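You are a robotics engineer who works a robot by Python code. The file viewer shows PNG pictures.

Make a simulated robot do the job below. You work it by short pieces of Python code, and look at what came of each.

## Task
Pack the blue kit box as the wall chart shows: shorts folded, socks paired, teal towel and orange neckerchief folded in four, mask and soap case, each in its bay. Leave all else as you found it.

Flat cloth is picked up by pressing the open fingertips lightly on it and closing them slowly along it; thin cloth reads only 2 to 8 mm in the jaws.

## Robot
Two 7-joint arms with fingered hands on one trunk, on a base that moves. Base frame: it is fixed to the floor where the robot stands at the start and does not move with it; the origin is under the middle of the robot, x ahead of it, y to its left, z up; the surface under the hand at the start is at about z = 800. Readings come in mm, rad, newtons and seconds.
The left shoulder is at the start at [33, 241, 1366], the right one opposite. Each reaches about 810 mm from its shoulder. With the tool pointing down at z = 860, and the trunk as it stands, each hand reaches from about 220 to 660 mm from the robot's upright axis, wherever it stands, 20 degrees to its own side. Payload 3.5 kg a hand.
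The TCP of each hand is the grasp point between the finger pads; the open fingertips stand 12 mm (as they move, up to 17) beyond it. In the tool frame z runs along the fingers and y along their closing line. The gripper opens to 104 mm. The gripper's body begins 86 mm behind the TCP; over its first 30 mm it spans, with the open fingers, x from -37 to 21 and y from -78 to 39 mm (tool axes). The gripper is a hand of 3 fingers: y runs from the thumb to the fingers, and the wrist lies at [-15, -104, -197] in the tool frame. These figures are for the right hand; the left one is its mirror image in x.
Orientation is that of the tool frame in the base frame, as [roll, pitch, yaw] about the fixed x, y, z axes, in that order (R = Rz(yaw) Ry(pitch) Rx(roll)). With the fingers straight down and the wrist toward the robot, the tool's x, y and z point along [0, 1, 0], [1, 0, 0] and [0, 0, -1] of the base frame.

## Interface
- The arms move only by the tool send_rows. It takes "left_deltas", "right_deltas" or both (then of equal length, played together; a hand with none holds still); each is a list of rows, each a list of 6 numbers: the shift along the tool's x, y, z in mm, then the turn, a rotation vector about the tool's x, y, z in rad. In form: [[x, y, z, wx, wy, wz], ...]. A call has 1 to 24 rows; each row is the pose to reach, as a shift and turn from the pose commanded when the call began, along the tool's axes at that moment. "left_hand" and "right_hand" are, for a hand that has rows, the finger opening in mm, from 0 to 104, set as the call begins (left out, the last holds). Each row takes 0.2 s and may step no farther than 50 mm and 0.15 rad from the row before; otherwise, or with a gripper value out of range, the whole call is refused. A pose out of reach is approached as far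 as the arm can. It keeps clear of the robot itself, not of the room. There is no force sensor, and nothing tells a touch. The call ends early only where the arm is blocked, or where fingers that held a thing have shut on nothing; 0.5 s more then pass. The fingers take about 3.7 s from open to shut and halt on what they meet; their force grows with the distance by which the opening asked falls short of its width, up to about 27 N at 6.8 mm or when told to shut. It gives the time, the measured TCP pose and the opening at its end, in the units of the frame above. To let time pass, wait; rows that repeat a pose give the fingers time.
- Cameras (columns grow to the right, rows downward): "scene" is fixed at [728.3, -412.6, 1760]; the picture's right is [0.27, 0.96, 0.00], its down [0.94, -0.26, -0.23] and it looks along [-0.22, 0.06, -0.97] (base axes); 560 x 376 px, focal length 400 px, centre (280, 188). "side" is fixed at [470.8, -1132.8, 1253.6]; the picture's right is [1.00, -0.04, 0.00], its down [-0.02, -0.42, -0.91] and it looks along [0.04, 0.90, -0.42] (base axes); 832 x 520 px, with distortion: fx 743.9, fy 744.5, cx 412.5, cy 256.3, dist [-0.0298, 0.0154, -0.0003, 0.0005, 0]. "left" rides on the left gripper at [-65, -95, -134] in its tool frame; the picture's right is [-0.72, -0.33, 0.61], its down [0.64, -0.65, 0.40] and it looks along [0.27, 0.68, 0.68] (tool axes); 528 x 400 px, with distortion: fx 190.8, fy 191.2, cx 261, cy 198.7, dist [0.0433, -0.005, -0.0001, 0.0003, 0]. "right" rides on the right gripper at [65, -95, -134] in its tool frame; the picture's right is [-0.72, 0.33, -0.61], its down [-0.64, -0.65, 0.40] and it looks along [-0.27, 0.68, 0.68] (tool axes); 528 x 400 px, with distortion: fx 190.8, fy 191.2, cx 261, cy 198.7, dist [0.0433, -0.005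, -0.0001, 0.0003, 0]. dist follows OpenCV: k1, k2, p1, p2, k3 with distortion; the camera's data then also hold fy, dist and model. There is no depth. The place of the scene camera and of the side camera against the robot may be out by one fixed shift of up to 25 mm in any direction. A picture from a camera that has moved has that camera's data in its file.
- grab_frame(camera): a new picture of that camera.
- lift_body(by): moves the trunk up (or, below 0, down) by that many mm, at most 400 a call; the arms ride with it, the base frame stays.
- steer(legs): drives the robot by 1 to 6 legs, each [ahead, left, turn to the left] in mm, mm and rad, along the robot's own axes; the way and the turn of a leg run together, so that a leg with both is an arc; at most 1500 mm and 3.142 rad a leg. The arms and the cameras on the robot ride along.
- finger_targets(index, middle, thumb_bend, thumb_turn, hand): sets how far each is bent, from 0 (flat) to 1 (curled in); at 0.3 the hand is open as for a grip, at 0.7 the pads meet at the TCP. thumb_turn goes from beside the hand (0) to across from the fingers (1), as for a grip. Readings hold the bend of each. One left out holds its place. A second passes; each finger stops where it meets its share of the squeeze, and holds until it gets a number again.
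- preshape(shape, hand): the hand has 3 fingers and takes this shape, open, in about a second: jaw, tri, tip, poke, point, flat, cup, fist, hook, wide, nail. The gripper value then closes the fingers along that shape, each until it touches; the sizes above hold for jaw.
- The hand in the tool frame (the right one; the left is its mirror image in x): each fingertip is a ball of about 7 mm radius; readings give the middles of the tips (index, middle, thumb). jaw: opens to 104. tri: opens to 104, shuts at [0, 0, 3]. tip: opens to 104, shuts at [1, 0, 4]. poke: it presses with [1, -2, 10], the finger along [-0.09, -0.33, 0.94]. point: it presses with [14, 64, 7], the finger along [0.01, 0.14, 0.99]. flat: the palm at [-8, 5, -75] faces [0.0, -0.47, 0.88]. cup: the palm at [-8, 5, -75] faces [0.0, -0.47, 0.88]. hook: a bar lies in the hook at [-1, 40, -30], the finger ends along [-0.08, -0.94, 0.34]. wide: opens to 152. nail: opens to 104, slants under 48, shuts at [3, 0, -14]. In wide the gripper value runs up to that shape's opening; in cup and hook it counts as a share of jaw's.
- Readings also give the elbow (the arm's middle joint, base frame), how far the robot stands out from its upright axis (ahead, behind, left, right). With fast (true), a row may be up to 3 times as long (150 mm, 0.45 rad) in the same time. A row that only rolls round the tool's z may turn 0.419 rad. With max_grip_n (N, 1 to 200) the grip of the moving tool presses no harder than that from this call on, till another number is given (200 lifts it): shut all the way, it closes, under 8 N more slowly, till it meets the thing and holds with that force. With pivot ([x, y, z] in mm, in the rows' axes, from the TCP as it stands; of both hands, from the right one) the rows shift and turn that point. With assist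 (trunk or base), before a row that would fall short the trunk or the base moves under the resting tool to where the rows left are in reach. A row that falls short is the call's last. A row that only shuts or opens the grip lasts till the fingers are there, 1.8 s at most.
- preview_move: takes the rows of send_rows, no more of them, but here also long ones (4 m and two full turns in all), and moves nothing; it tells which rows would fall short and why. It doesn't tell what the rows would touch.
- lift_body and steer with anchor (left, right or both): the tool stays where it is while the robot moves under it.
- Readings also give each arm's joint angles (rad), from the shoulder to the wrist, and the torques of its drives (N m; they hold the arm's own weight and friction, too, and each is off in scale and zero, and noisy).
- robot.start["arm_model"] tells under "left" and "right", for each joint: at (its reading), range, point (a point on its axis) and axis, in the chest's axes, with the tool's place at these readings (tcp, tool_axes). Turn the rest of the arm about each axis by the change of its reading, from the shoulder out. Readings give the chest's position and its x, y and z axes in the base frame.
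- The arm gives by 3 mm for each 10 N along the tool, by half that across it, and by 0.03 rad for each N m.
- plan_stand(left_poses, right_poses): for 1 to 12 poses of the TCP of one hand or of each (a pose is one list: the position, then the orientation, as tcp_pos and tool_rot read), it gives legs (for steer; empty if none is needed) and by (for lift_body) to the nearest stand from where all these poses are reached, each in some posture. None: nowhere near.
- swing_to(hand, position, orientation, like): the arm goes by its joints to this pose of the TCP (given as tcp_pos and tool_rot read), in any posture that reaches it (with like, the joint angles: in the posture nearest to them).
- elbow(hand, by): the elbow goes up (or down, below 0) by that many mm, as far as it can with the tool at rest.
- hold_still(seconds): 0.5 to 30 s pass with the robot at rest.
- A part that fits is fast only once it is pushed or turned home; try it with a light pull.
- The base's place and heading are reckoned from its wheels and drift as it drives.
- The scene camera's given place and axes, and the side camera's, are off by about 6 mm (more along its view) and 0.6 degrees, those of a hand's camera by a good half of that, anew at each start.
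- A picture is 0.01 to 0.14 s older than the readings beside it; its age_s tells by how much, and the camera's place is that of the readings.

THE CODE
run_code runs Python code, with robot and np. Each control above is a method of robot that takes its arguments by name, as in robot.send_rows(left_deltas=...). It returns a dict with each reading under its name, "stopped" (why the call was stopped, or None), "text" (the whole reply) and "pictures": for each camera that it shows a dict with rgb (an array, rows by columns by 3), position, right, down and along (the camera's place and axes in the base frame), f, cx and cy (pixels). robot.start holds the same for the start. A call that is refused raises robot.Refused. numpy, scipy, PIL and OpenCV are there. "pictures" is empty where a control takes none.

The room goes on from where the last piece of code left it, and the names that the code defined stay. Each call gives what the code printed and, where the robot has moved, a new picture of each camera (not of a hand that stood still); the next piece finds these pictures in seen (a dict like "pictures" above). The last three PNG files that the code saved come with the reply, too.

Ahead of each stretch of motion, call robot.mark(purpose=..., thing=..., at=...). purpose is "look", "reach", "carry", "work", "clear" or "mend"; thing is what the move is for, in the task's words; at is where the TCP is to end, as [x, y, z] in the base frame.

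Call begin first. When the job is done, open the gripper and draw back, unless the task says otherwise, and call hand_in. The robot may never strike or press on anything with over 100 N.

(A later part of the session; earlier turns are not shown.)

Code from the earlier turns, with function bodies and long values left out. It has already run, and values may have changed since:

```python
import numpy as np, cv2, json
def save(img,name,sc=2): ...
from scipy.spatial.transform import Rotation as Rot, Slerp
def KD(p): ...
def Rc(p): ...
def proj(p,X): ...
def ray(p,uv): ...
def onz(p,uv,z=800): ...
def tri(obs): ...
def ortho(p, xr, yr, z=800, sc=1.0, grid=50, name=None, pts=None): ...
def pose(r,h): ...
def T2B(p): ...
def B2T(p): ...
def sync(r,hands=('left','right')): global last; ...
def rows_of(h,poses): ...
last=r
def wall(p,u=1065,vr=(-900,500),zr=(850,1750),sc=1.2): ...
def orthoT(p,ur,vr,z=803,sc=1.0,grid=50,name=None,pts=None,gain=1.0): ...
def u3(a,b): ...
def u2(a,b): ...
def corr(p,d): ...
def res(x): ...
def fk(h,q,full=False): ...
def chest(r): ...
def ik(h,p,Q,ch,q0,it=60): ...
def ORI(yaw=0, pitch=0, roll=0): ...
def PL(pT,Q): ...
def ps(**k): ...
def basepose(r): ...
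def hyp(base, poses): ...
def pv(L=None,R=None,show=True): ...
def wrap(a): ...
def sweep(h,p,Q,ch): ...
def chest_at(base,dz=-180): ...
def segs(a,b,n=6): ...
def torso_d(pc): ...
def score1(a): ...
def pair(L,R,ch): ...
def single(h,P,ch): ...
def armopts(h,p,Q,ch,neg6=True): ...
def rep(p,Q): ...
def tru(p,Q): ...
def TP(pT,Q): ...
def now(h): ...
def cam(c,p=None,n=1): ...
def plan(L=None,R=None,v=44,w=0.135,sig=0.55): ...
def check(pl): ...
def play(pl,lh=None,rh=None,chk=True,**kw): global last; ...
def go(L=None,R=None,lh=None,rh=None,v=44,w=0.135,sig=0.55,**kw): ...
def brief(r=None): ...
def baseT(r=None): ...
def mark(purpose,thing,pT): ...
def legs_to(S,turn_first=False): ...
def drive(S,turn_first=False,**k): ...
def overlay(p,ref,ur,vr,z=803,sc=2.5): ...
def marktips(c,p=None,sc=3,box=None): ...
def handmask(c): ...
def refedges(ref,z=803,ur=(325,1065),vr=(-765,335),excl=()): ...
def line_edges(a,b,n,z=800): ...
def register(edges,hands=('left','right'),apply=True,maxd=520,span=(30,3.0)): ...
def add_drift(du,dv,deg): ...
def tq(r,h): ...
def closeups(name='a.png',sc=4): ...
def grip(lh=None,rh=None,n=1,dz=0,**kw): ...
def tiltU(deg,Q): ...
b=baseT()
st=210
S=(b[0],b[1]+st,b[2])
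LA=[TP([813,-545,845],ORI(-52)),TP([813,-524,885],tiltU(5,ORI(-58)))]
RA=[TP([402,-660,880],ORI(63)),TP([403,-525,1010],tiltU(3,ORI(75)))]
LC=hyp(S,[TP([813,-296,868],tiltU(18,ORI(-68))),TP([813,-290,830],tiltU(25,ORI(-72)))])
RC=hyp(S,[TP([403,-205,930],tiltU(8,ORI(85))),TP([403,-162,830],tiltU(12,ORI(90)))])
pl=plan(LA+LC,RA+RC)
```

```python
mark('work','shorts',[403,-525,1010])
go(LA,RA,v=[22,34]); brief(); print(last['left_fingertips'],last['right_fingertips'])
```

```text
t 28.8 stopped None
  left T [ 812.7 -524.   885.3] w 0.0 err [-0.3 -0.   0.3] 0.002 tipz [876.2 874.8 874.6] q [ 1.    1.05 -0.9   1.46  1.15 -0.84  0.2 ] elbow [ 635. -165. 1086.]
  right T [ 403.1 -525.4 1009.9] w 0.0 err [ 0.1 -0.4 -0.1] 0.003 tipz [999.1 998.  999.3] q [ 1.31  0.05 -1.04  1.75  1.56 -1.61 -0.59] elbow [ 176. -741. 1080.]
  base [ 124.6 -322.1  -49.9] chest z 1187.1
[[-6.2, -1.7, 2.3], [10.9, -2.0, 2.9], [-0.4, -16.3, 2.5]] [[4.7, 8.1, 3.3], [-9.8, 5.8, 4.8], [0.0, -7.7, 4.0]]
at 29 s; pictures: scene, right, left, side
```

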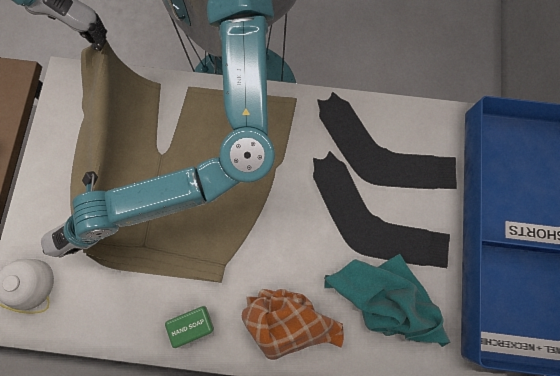

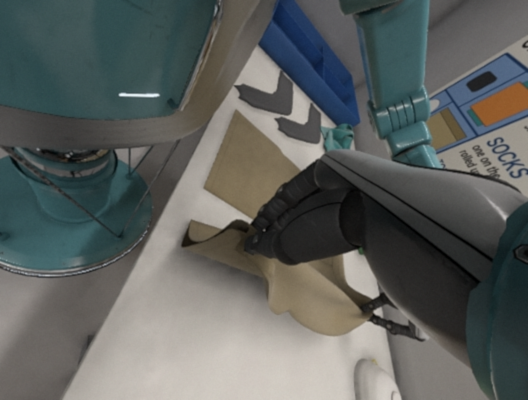

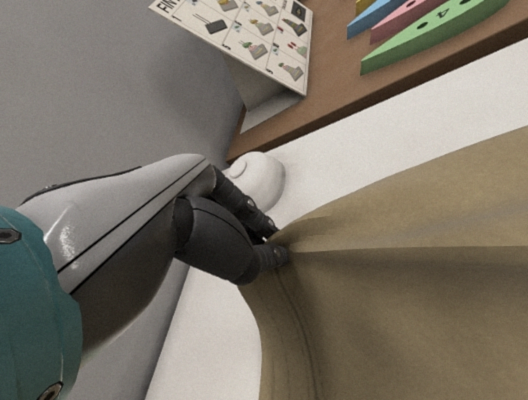

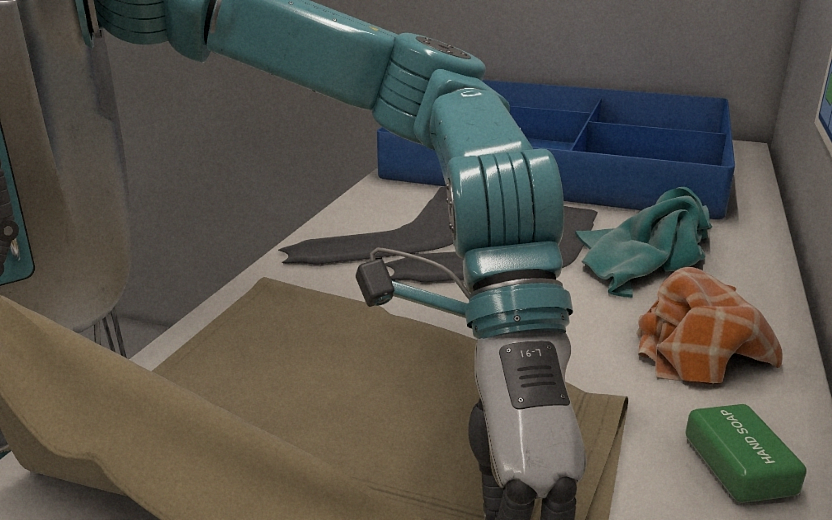

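```python
mark('work','shorts',[403,-310,1010])
b=baseT(); drive((b[0],b[1]+215,b[2])); brief()
marktips('side',sc=2).save('a.png')
```

```text
t 31.1 stopped None
  left T [ 809.4 -311.4  885.1] w 0.0 err [0. 0. 0.] 0.0 tipz [876.  874.6 874.4] q [ 1.    1.05 -0.9   1.45  1.15 -0.84  0.2 ] elbow [ 631.   47. 1086.]
  right T [ 399.7 -312.2 1010. ] w 0.0 err [0. 0. 0.] 0.0 tipz [999.2 998.1 999.4] q [ 1.31  0.05 -1.04  1.75  1.56 -1.61 -0.59] elbow [ 172. -527. 1080.]
  base [ 122.  -107.7  -50. ] chest z 1187.1
at 32 s; pictures: scene, right, left, side, a.png
```

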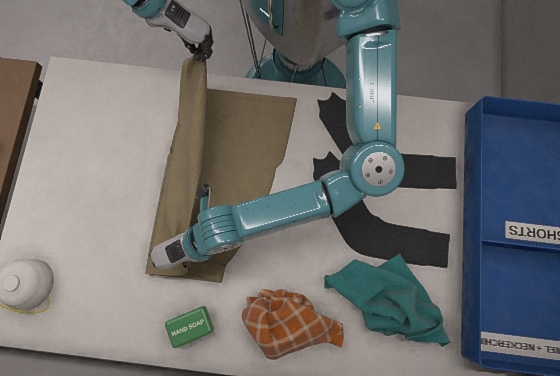

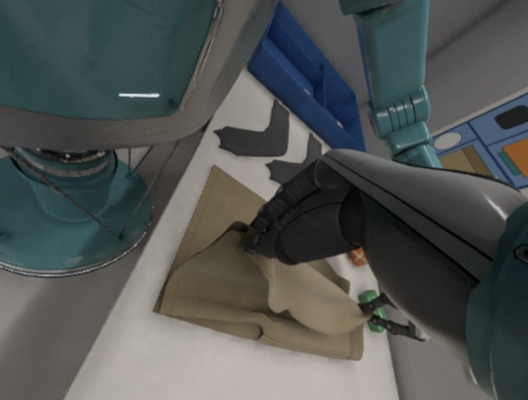

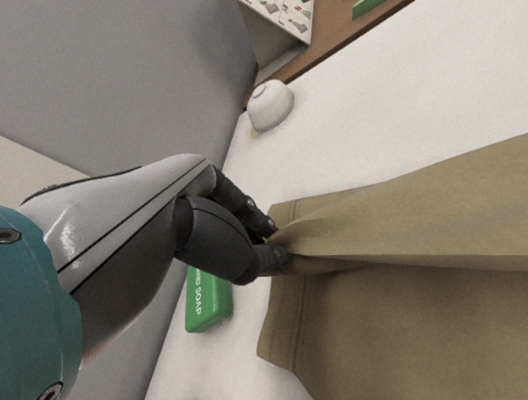

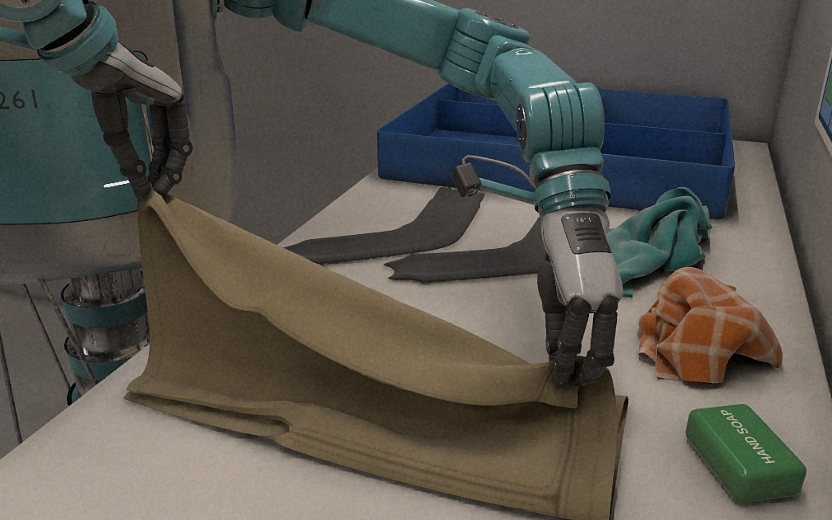

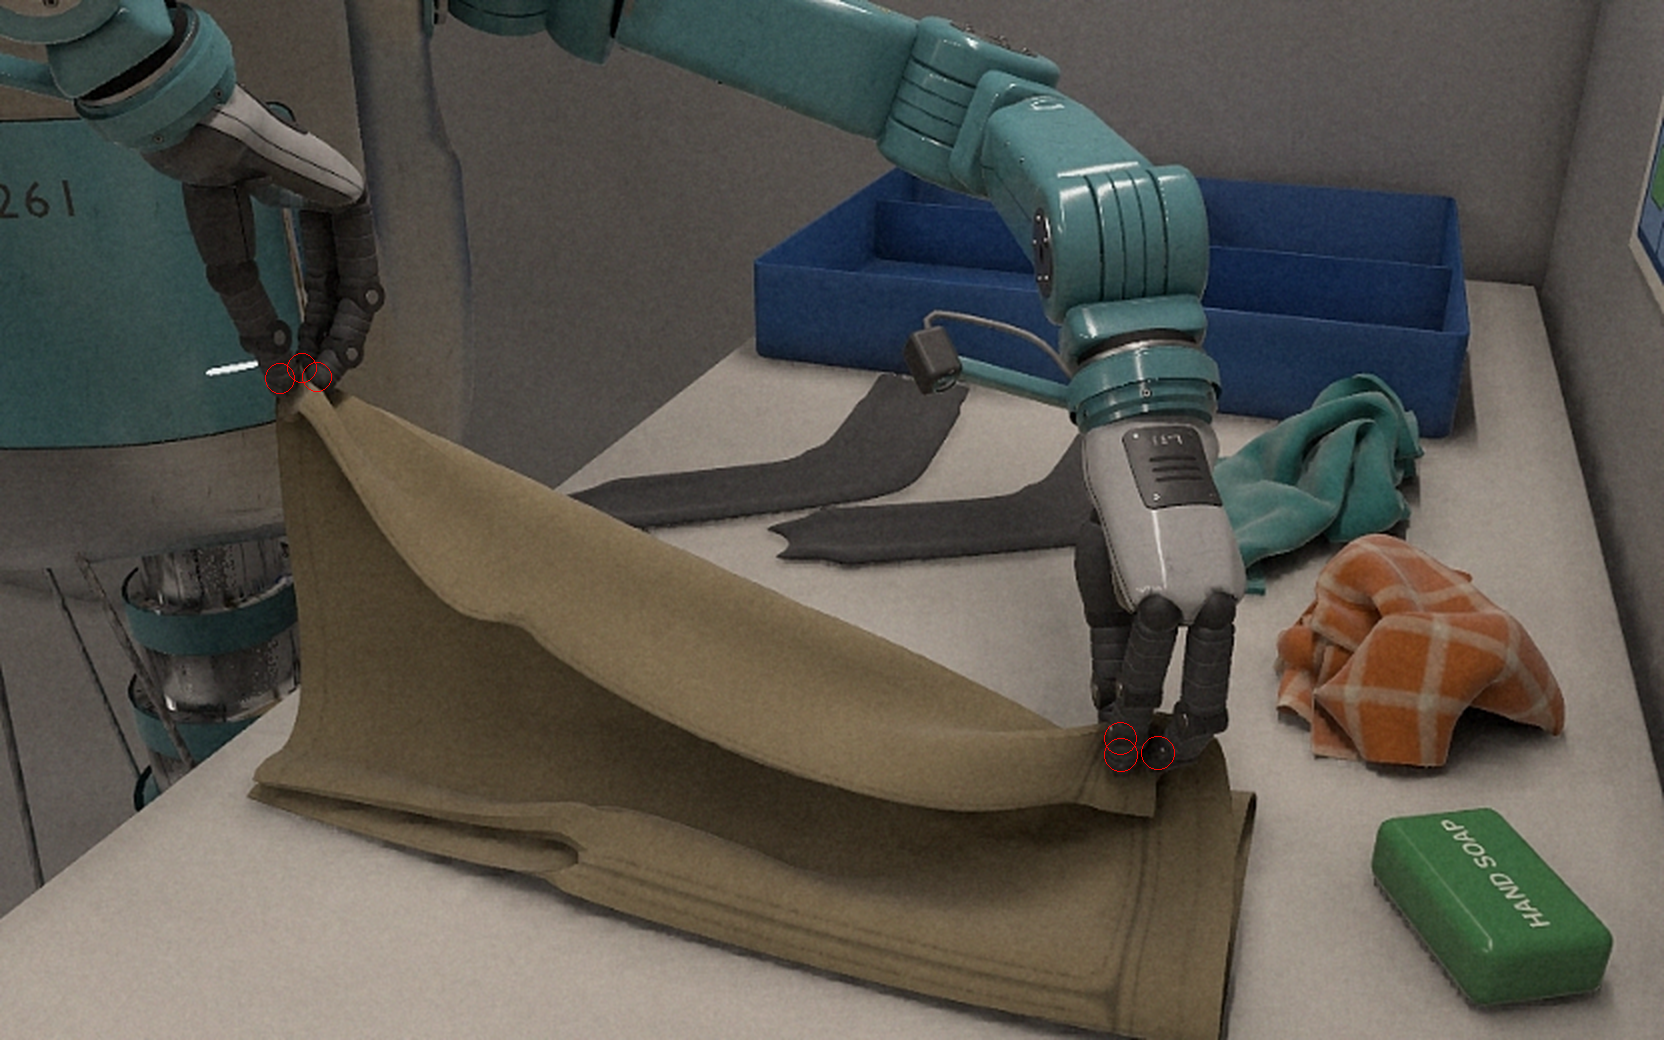

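```python
for tl,tr_ in((42,25),(42,18),(40,12)):
    LC=[TP([813,-292,866],tiltU(tl*.6,ORI(-66))),TP([813,-283,830],tiltU(tl,ORI(-70)))]
    RC=[TP([403,-200,925],tiltU(tr_*.6,ORI(80))),TP([403,-160,830],tiltU(tr_,ORI(82)))]
    pl=plan(LC,RC,v=[34,24])
    if check(pl): break
print(tl,tr_)
mark('work','shorts',[403,-160,830])
play(pl); brief()
orthoT(cam('scene',n=2),(320,900),(-560,40),z=808,sc=2,name='a.png')
marktips('side',sc=2).save('b.png')
```

```text
42 25
t 34.0 stopped None
  left T [ 812.7 -282.7  830.3] w 0.0 err [-0.3  0.3  0.3] 0.004 tipz [822.4 817.3 811.1] q [ 0.38  0.8  -0.17  1.1   2.32 -0.69 -1.4 ] elbow [563.  72. 983.]
  right T [ 403.1 -159.7  829.7] w 0.0 err [ 0.1  0.3 -0.3] 0.004 tipz [816.  816.5 822.5] q [ 1.18 -0.4  -1.67  1.49  1.1  -1.44 -0.42] elbow [ 239. -397. 1045.]
  base [ 122.  -107.1  -50. ] chest z 1186.9
at 34 s; pictures: scene, right, left, side, a.png, b.png
```

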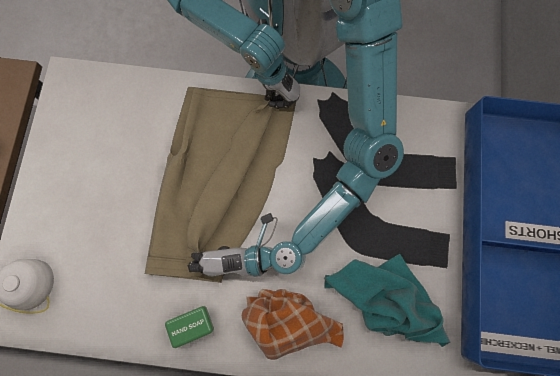

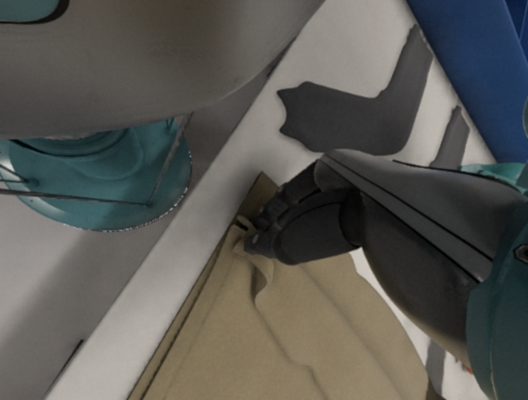

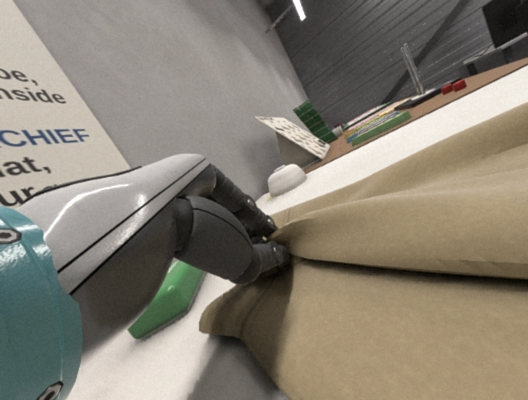

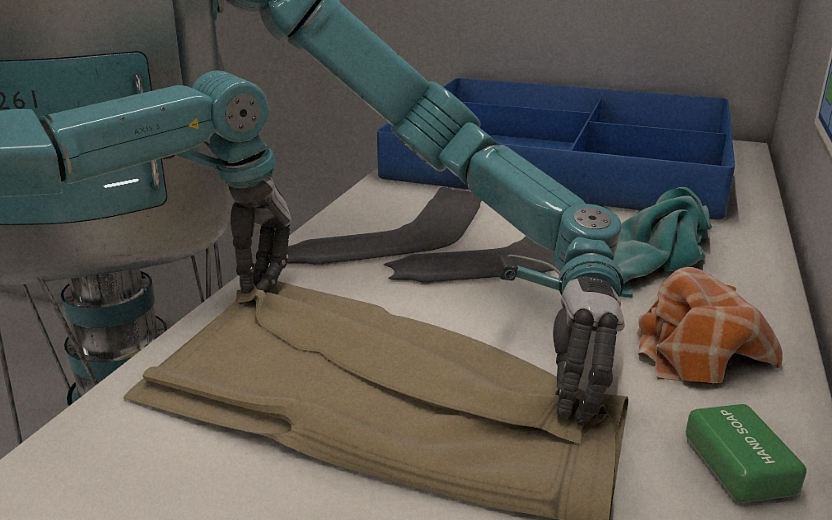

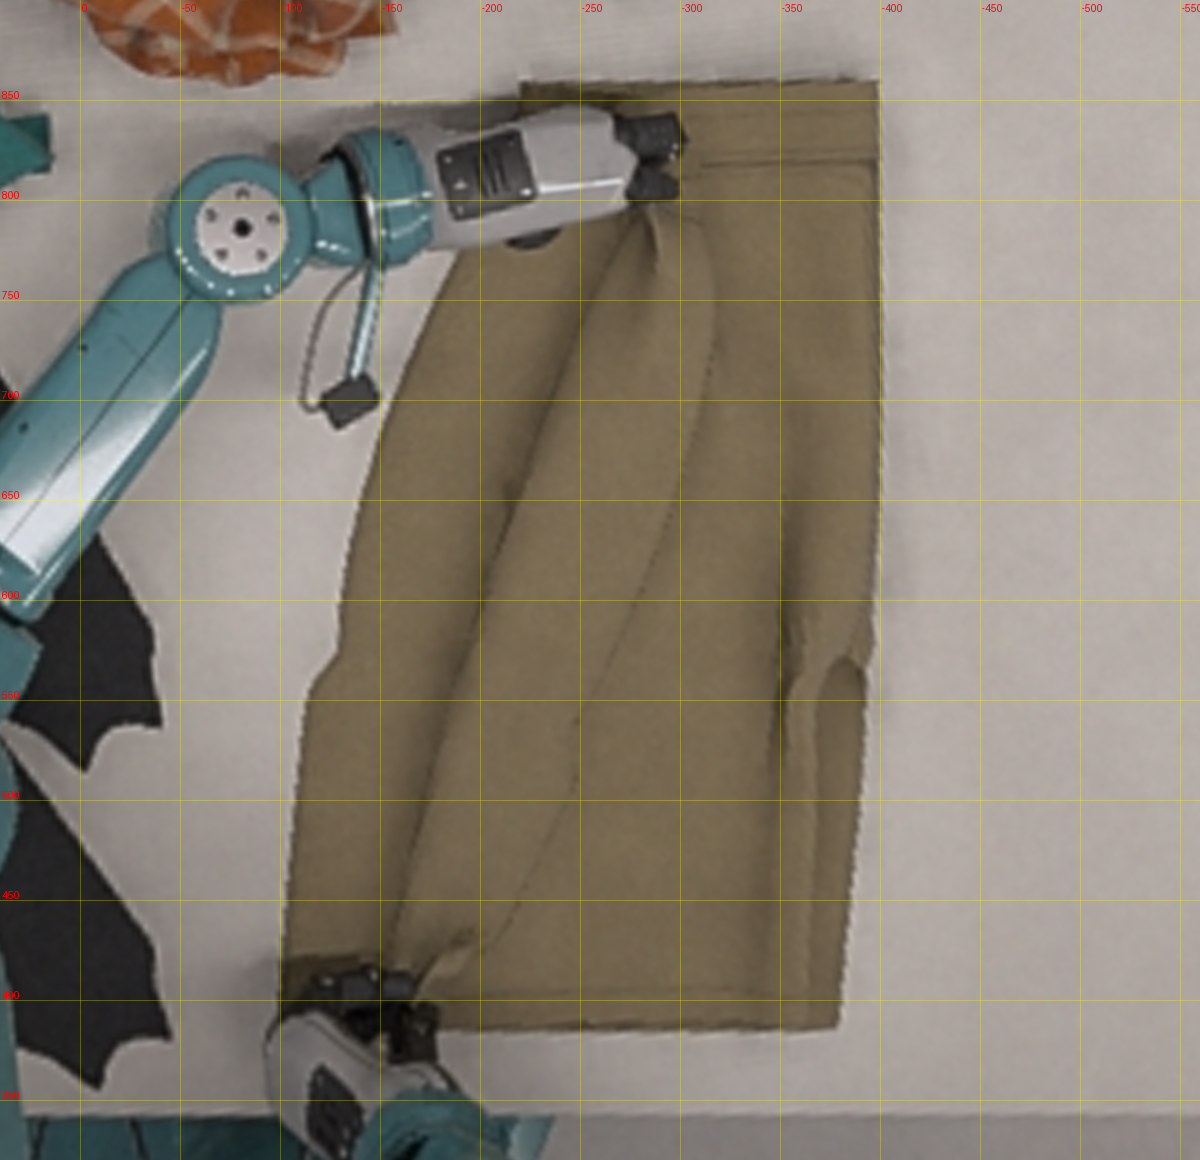

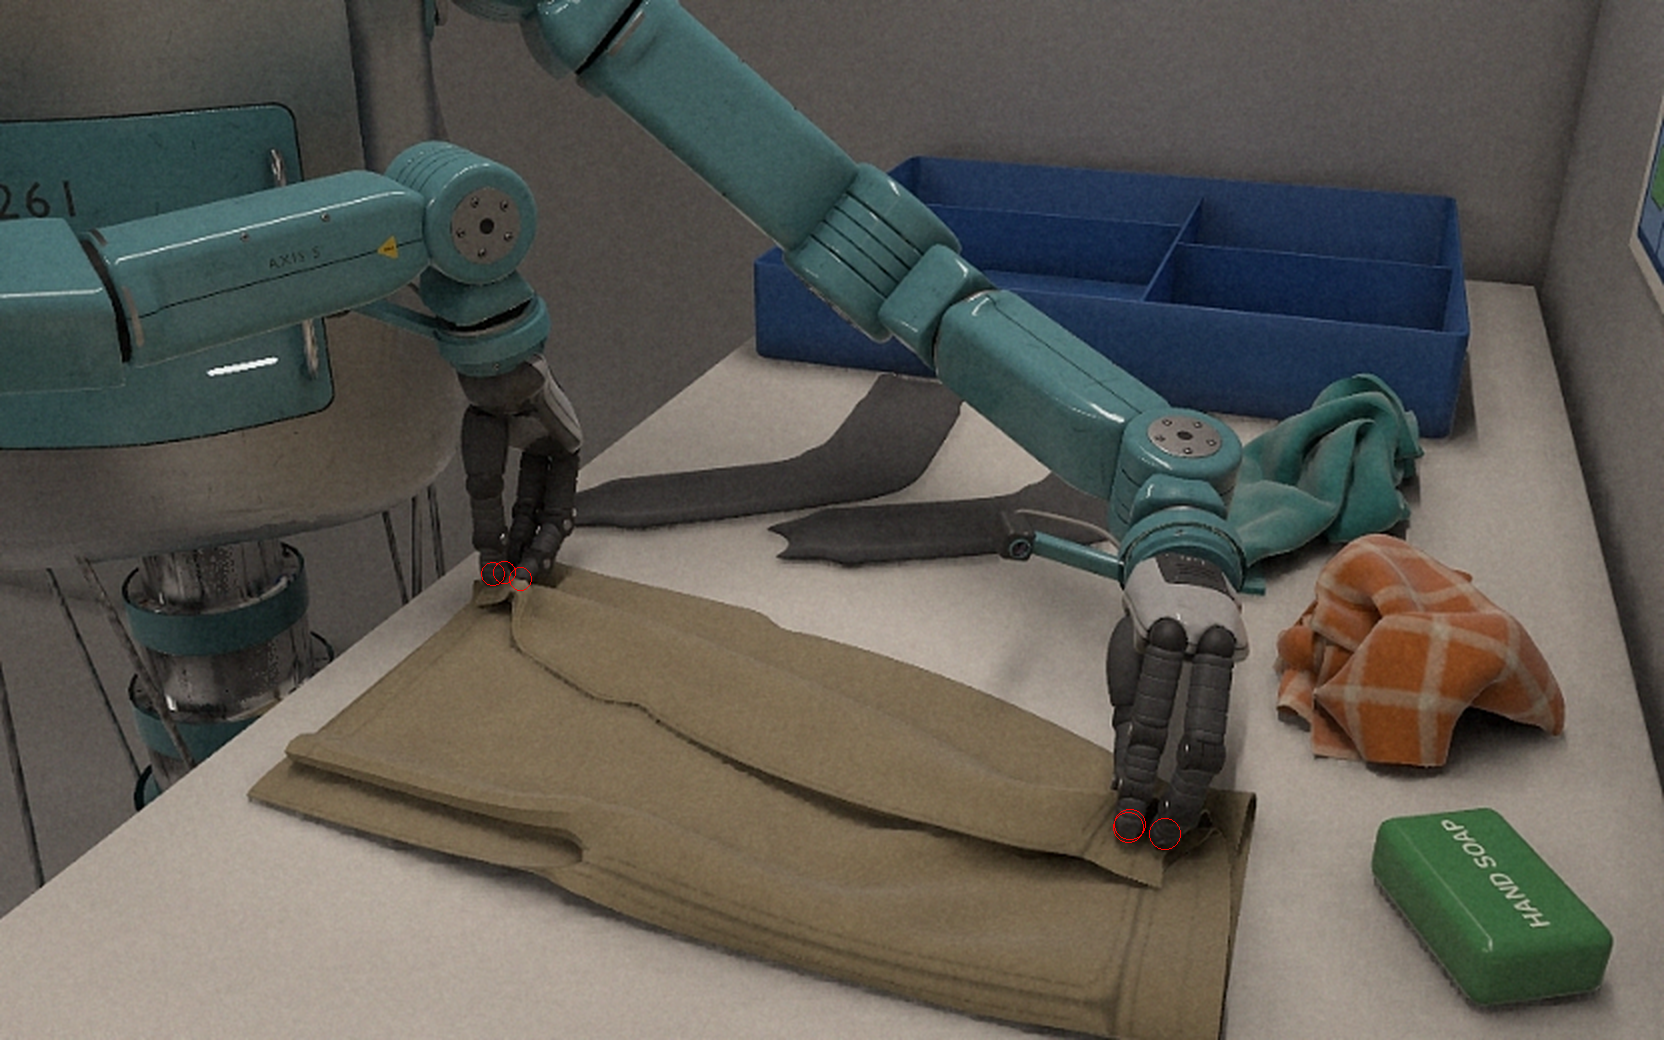

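```python
mark('clear','shorts',[410,-170,900])
grip(24,24,n=4)
go([TP([810,-270,860],tiltU(35,ORI(-66))),TP([790,-285,905],tiltU(15,ORI(-55)))],[TP([403,-155,860],tiltU(20,ORI(82))),TP([420,-190,905],tiltU(0,ORI(82)))],v=25); brief()
orthoT(cam('scene',n=2),(320,900),(-560,40),z=808,sc=2,name='a.png')
marktips('side',sc=2).save('b.png')
```

```text
t 37.2 stopped None
  left T [ 790.1 -284.5  905. ] w 25.0 err [0.1 0.5 0. ] 0.002 tipz [899.  896.3 891.2] q [ 0.92  1.27 -0.97  1.68  1.16 -0.57  0.42] elbow [ 623.  106. 1116.]
  right T [ 419.9 -189.3  904.7] w 23.0 err [-0.1  0.7 -0.3] 0.002 tipz [894.4 894.  894.9] q [ 1.28 -0.14 -1.44  1.6   1.52 -1.23 -0.66] elbow [ 209. -474. 1063.]
  base [ 122.  -107.1  -50. ] chest z 1187.2
at 37 s; pictures: scene, right, left, side, a.png, b.png
```

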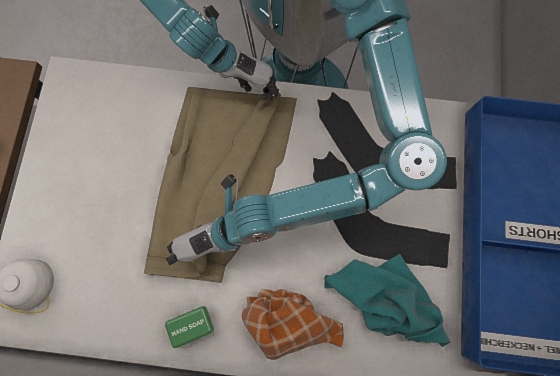

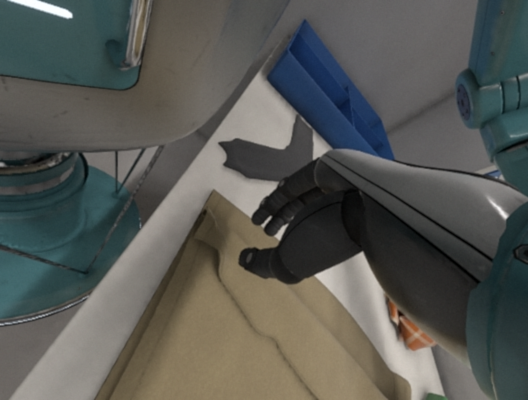

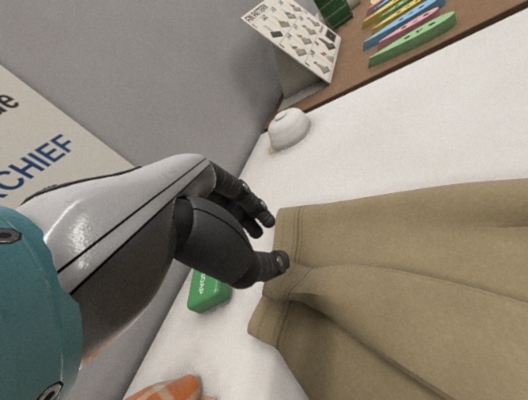

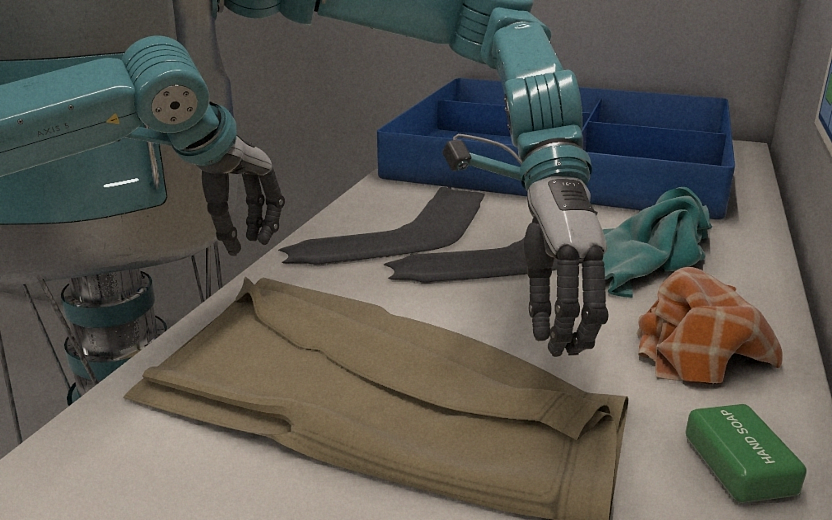

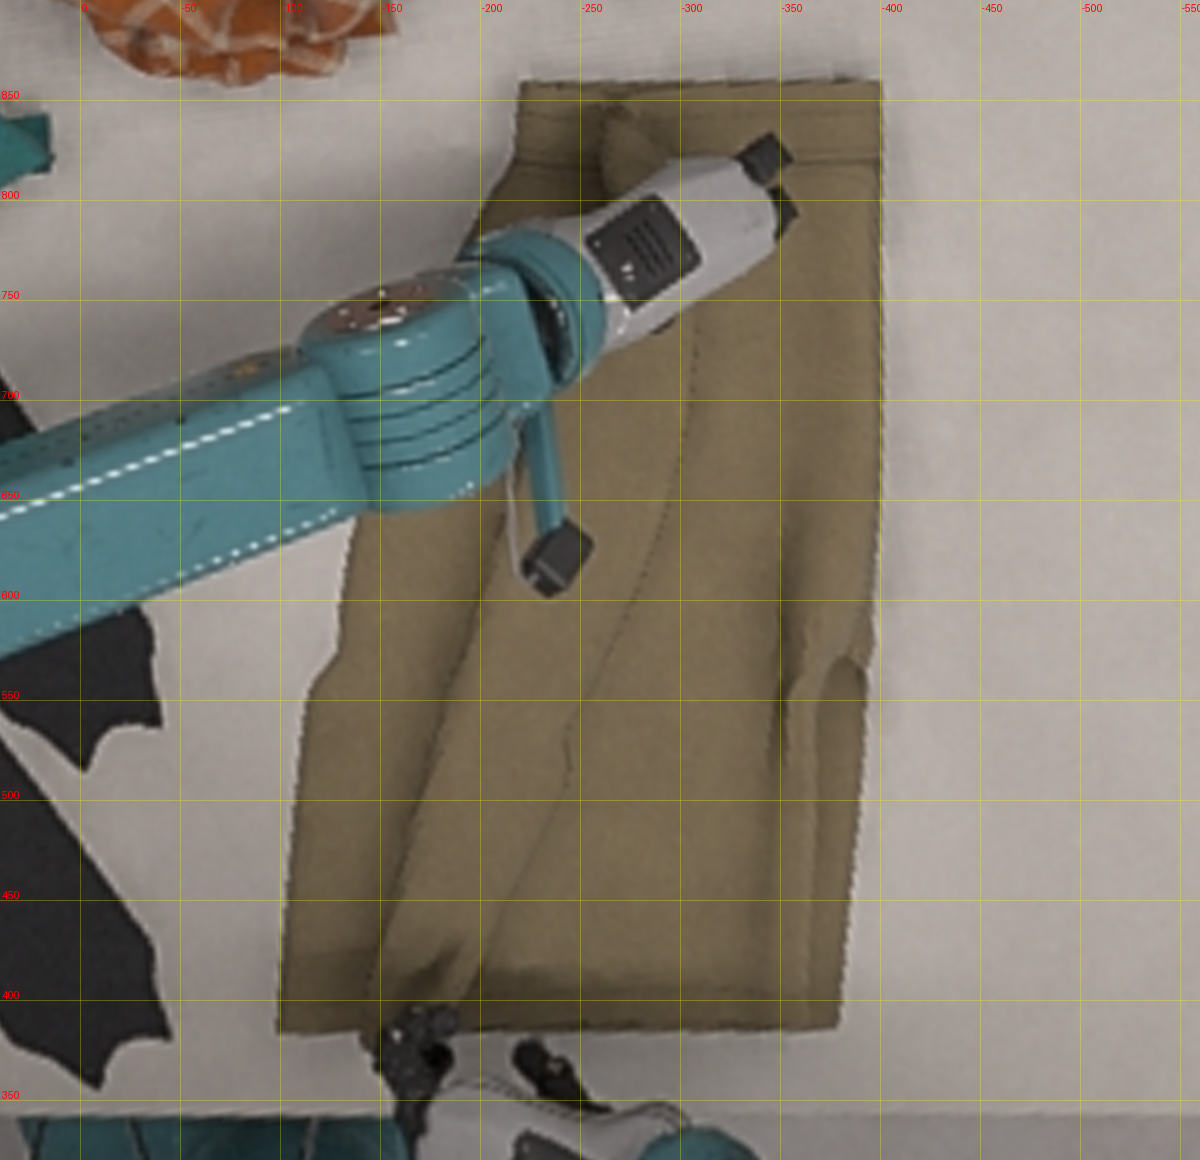

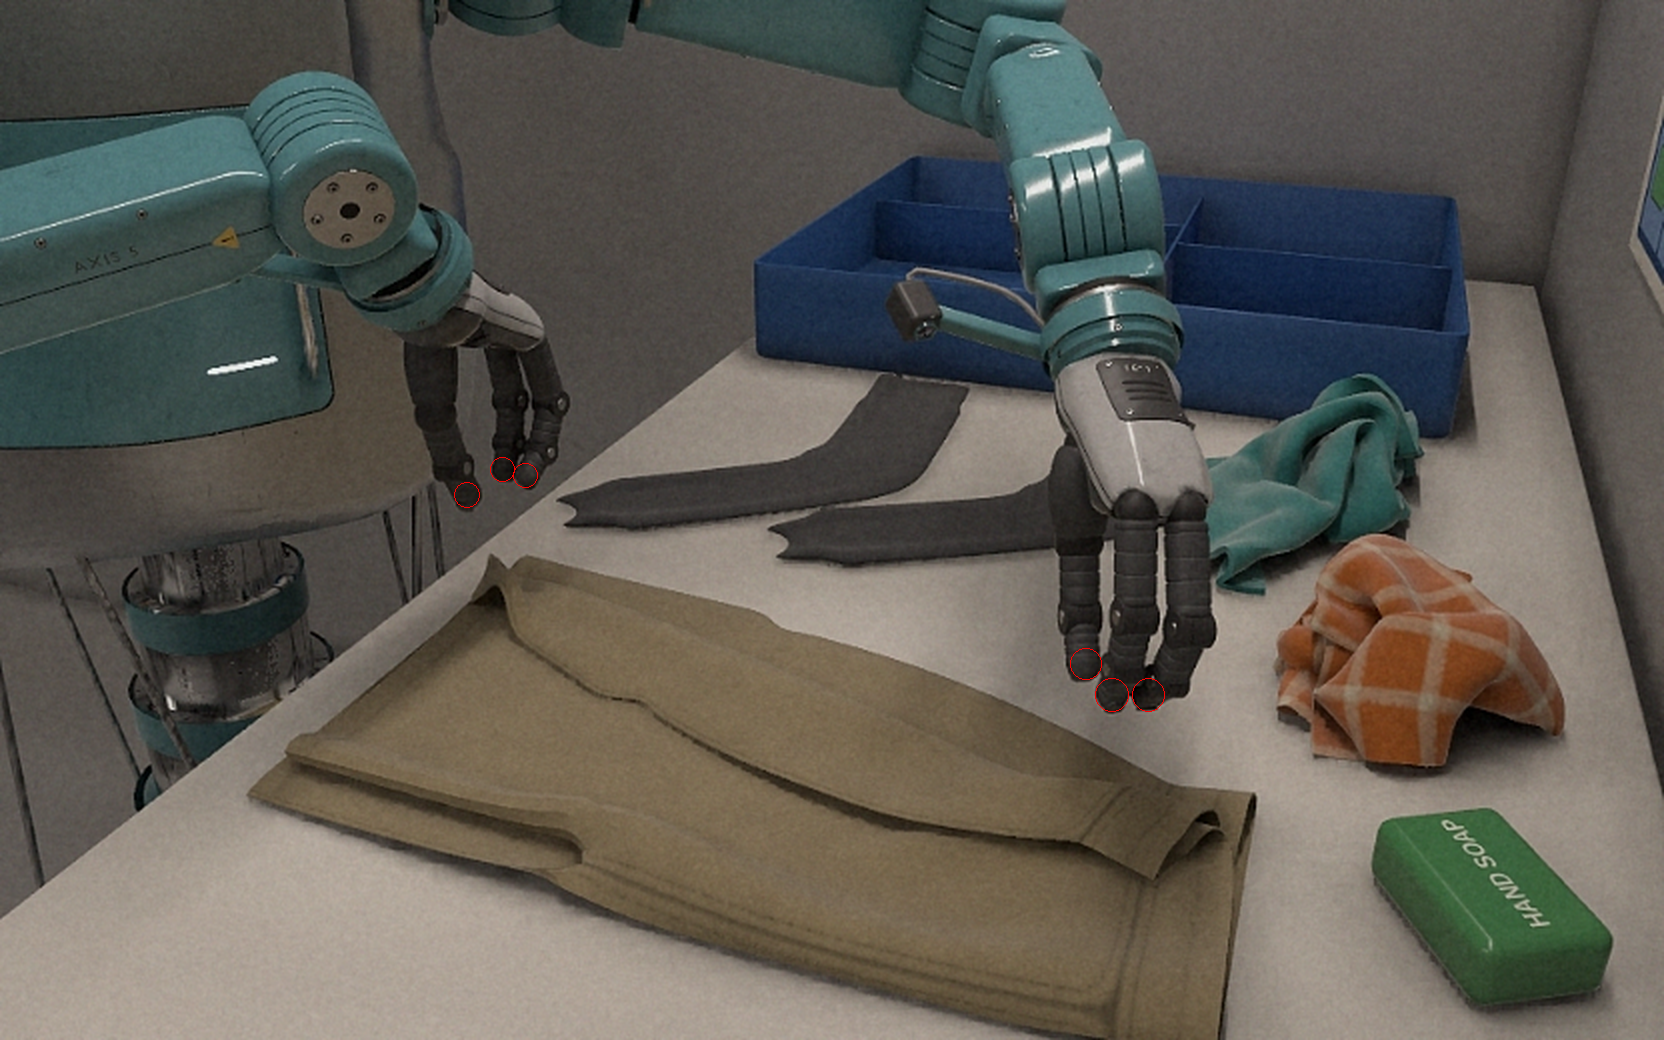

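```python
def tippose(pT,Q,off): return TP(np.array(pT,float)-B2T(Q.apply(off)),Q)
Qs=ORI(-62,-14)
off=np.array([2.5,52,4])   # left fingertips' middle at an opening of 90
L=[tippose([675,-335,860],Qs,off),tippose([662,-322,816],Qs,off),tippose([680,-245,817],Qs,off),tippose([700,-165,826],Qs,off),tippose([708,-135,850],Qs,off)]
pl=plan(L=L,v=[26,14,22,26,26],w=0.09,sig=0.4); print(len(pl['left']),check(pl))
p1=plan(L=L[:2],v=[22,14],w=0.08,sig=0.4); print(len(p1['left']))
mark('mend','shorts',[690,-200,826])
play(p1,lh=90); brief(); print(last['left_fingertips'])
```

```text
19 True
11
t 39.8 stopped None
  left T [ 636.5 -279.5  832.8] w 91.5 err [-0.1 -0.1  0.3] 0.006 tipz [810.3 809.7 835.4] q [ 0.96  1.06 -1.09  1.94  0.93 -1.18  0.65] elbow [ 627.   55. 1078.]
  right T [ 419.8 -189.4  904.3] w 23.0 err [-0.2  0.6 -0.7] 0.003 tipz [894.  893.6 894.5] q [ 1.28 -0.14 -1.44  1.6   1.52 -1.24 -0.66] elbow [ 209. -474. 1062.]
  base [ 122.  -107.1  -50. ] chest z 1187.2
[[-6.1, 51.5, 3.4], [10.7, 52.0, 3.8], [-0.4, -53.1, 3.1]]
at 40 s; pictures: scene, left, side
```

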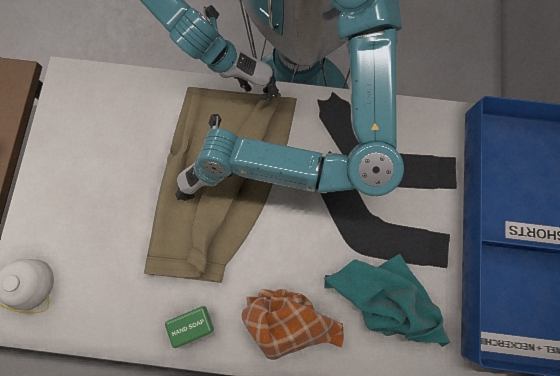

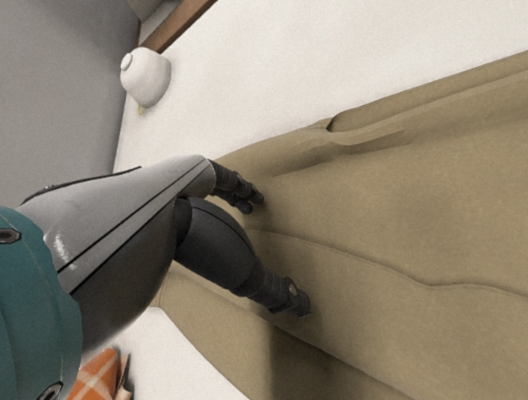

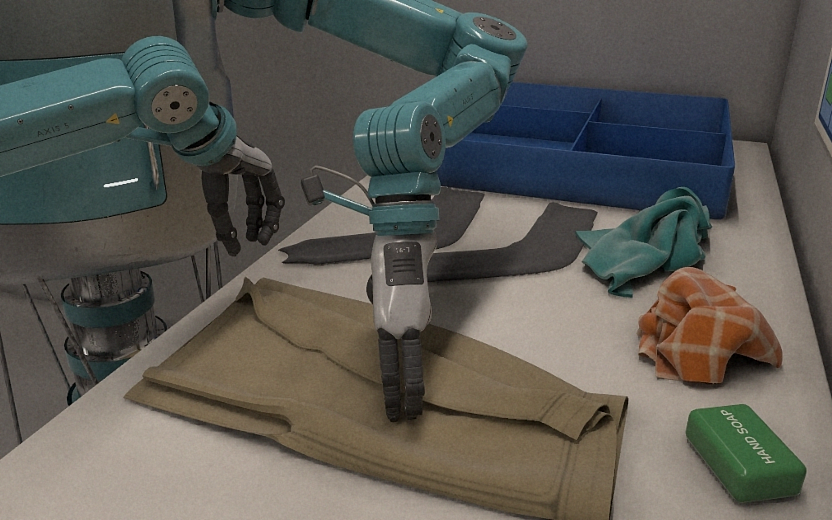

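```python
L=[tippose([666,-305,814.5],Qs,off),tippose([680,-245,815],Qs,off),tippose([698,-175,824],Qs,off),tippose([706,-145,850],Qs,off)]
mark('mend','shorts',[680,-100,866])
go(L=L,v=[14,20,22,24],sig=0.4); brief()
orthoT(cam('scene',n=2),(320,900),(-560,40),z=808,sc=2,name='a.png')
```

```text
t 42.4 stopped None
  left T [ 680.6 -102.   866.4] w 91.5 err [ 0.   0.4 -0.1] 0.006 tipz [843.9 843.3 869. ] q [ 0.77  1.72 -1.08  2.11  1.29 -0.73  0.34] elbow [ 581.  188. 1208.]
  right T [ 419.9 -189.5  904.3] w 23.0 err [-0.1  0.5 -0.7] 0.003 tipz [894.  893.6 894.5] q [ 1.27 -0.14 -1.44  1.59  1.52 -1.24 -0.66] elbow [ 209. -474. 1062.]
  base [ 122.  -107.1  -50. ] chest z 1187.2
at 42 s; pictures: scene, left, side, a.png
```

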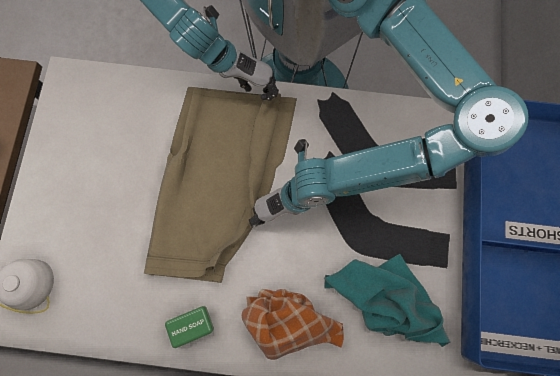

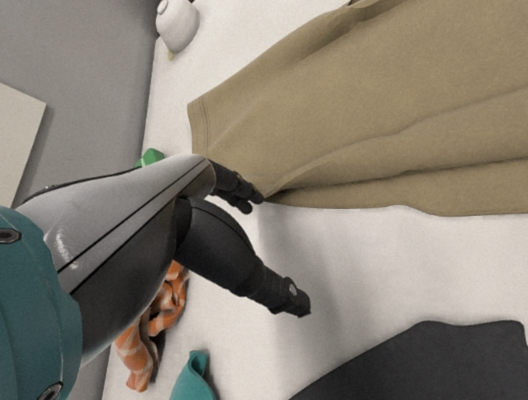

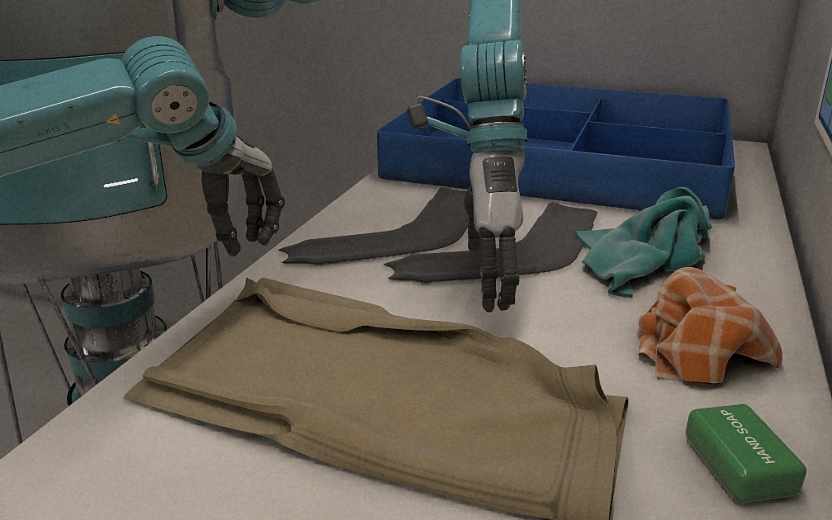

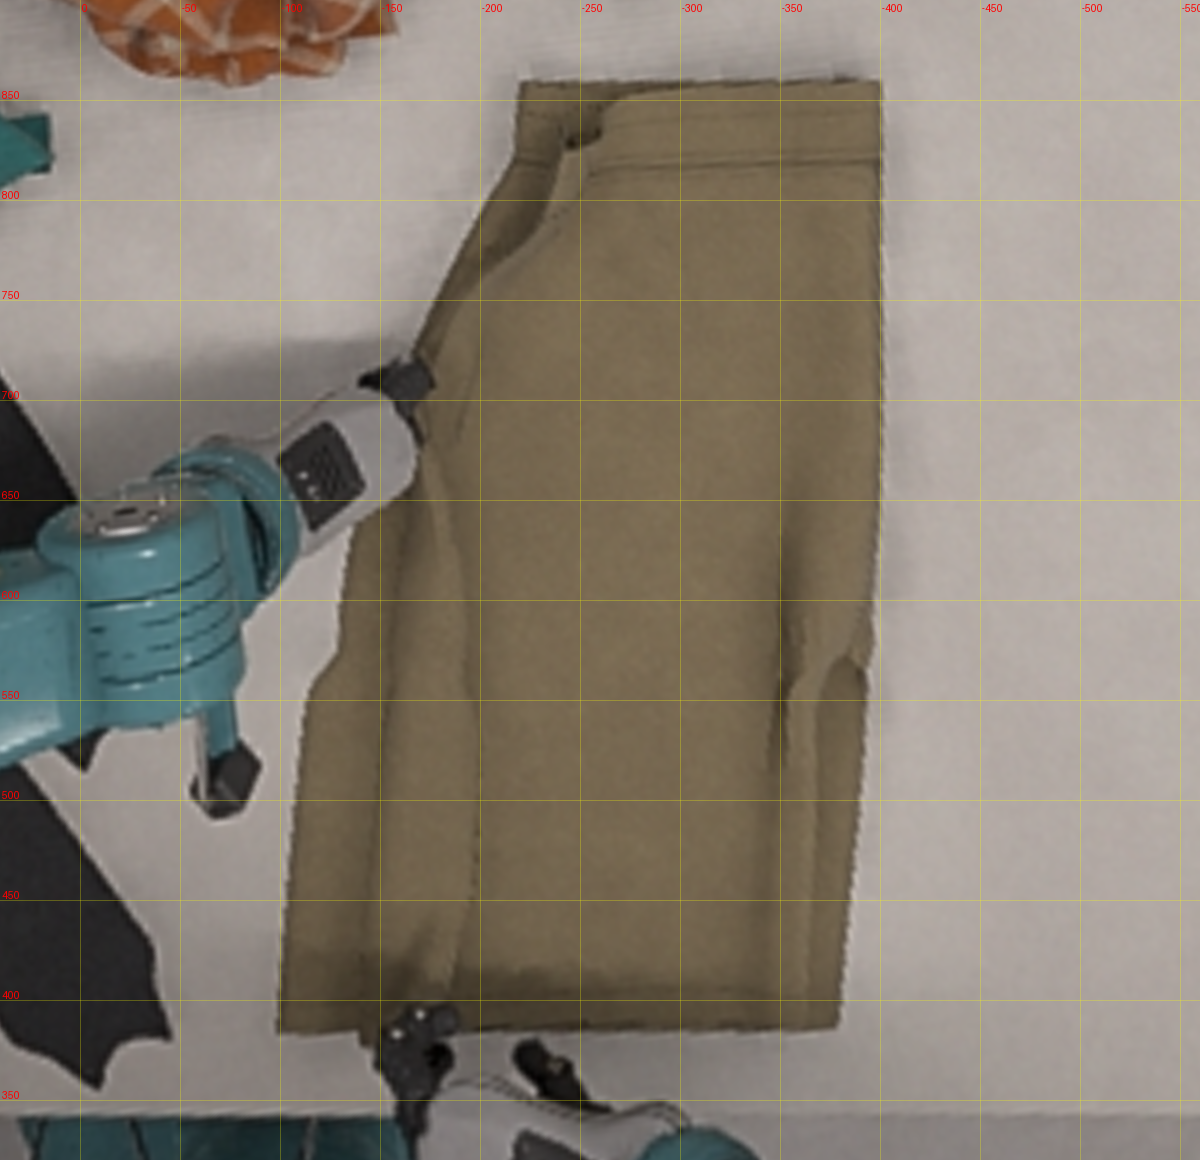

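```python
Qt=ORI(82,18); offt=np.array([0,-42,3.])
Qs2=ORI(-55,-8)
L=[tippose([760,-215,890],Qs2,off),tippose([822,-305,870],Qs2,off),tippose([826,-298,817],Qs2,off),tippose([832,-240,816],Qs2,off),tippose([836,-200,818],Qs2,off),tippose([830,-190,880],Qs2,off)]
R=[tippose([460,-240,885],ORI(82,9),offt),tippose([490,-240,850],Qt,offt),tippose([490,-228,815],Qt,offt),tippose([490,-150,815],Qt,offt),tippose([490,-95,817],Qt,offt),tippose([490,-88,870],Qt,offt)]
pl=plan(L,R,v=[35,35,18,22,22,28],sig=0.4); print(len(pl['left']),check(pl))
mark('mend','shorts',[495,-55,880])
play(pl,rh=70); brief()
orthoT(cam('scene',n=2),(320,900),(-560,40),z=808,sc=2,name='a.png')
```

```text
PREVIEW: right hand would fall short: row 13, 14, 15, 16, 17, 18 (row 13: joint 2 at its end (1 is at the shoulder); short by 13.0 mm and 0.0 rad; no clear posture reaches the last pose from here; it does with the base 0.0 mm ahead and 100.0 to the left; it does with the tool turned by [0.087, -0.244, -0.052] rad about the base axes; with assist the robot looks for a place from which the rows are in reach)
18 False
PREVIEW: right hand would fall short: row 13, 14, 15, 16, 17, 18 (row 13: joint 2 at its end (1 is at the shoulder); short by 13.0 mm and 0.0 rad; no clear posture reaches the last pose from here; it does with the base 0.0 mm ahead and 100.0 to the left; it does with the tool turned by [0.087, -0.244, -0.052] rad about the base axes; with assist the robot looks for a place from which the rows are in reach)
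Traceback (most recent call last):
  File "code32", line 8, in <module>
    play(pl,rh=70); brief()
    ~~~~^^^^^^^^^^
  File "code15", line 43, in play
    if chk and not check(pl): raise RuntimeError('not in reach; nothing moved')
                              ^^^^^^^^^^^^^^^^^^^^^^^^^^^^^^^^^^^^^^^^^^^^^^^^^
RuntimeError: not in reach; nothing moved
at 42 s; pictures: scene, side
```

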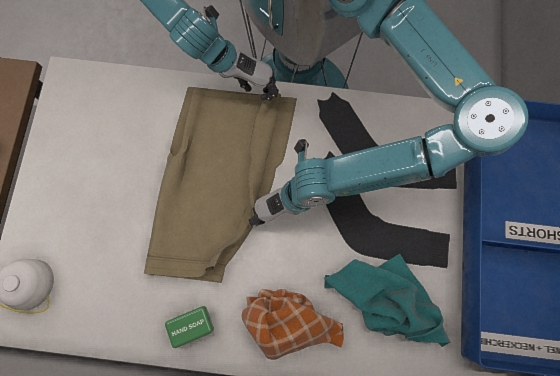

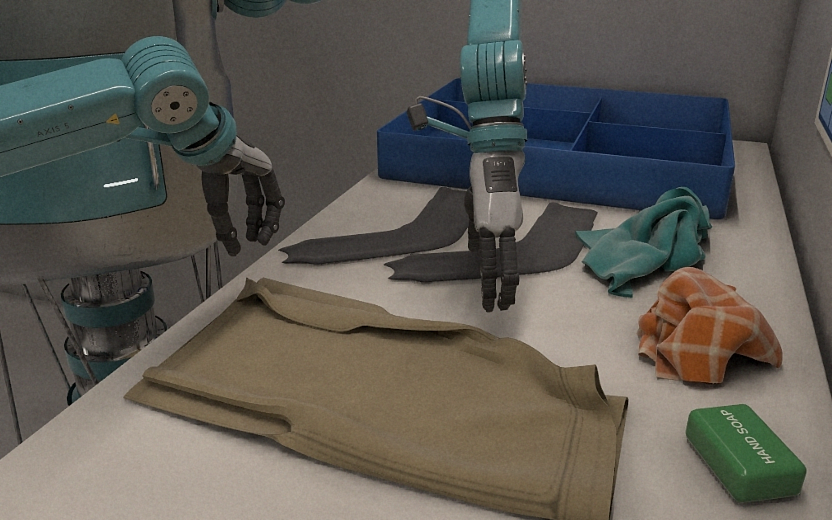

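```python
for yw,pt,uu in((75,30,475),(65,30,470),(70,38,465),(55,35,460)):
    Qt=ORI(yw,pt); offt=np.array([0,-33,3.])
    R=[tippose([450,-240,885],ORI(80,pt/2),offt),tippose([uu,-240,850],Qt,offt),tippose([uu,-228,815],Qt,offt),tippose([uu,-150,815],Qt,offt),tippose([uu,-100,817],Qt,offt),tippose([uu,-100,870],Qt,offt)]
    pl=plan(L,R,v=[35,35,18,22,22,28],sig=0.4)
    if check(pl): break
print(yw,pt,uu)
mark('mend','shorts',[485,-75,885])
play(pl,rh=52); brief()
orthoT(cam('scene',n=2),(320,900),(-560,40),z=808,sc=2,name='a.png')
```

```text
75 30 475
t 46.5 stopped None
  left T [ 798.2 -149.6  891. ] w 91.5 err [-0.6  0.1 -0.2] 0.004 tipz [873.6 872.3 888.2] q [ 0.87  1.46 -0.92  1.67  1.41 -0.88  0.13] elbow [ 610.  147. 1154.]
  right T [481.4 -73.9 889.1] w 51.5 err [-0.6 -0.1  0. ] 0.007 tipz [894.2 895.2 862.6] q [ 1.11 -0.29 -1.57  1.27  1.9  -0.72 -1.07] elbow [ 218. -419. 1025.]
  base [ 122.  -107.1  -50. ] chest z 1187.0
at 47 s; pictures: scene, right, left, side, a.png
```

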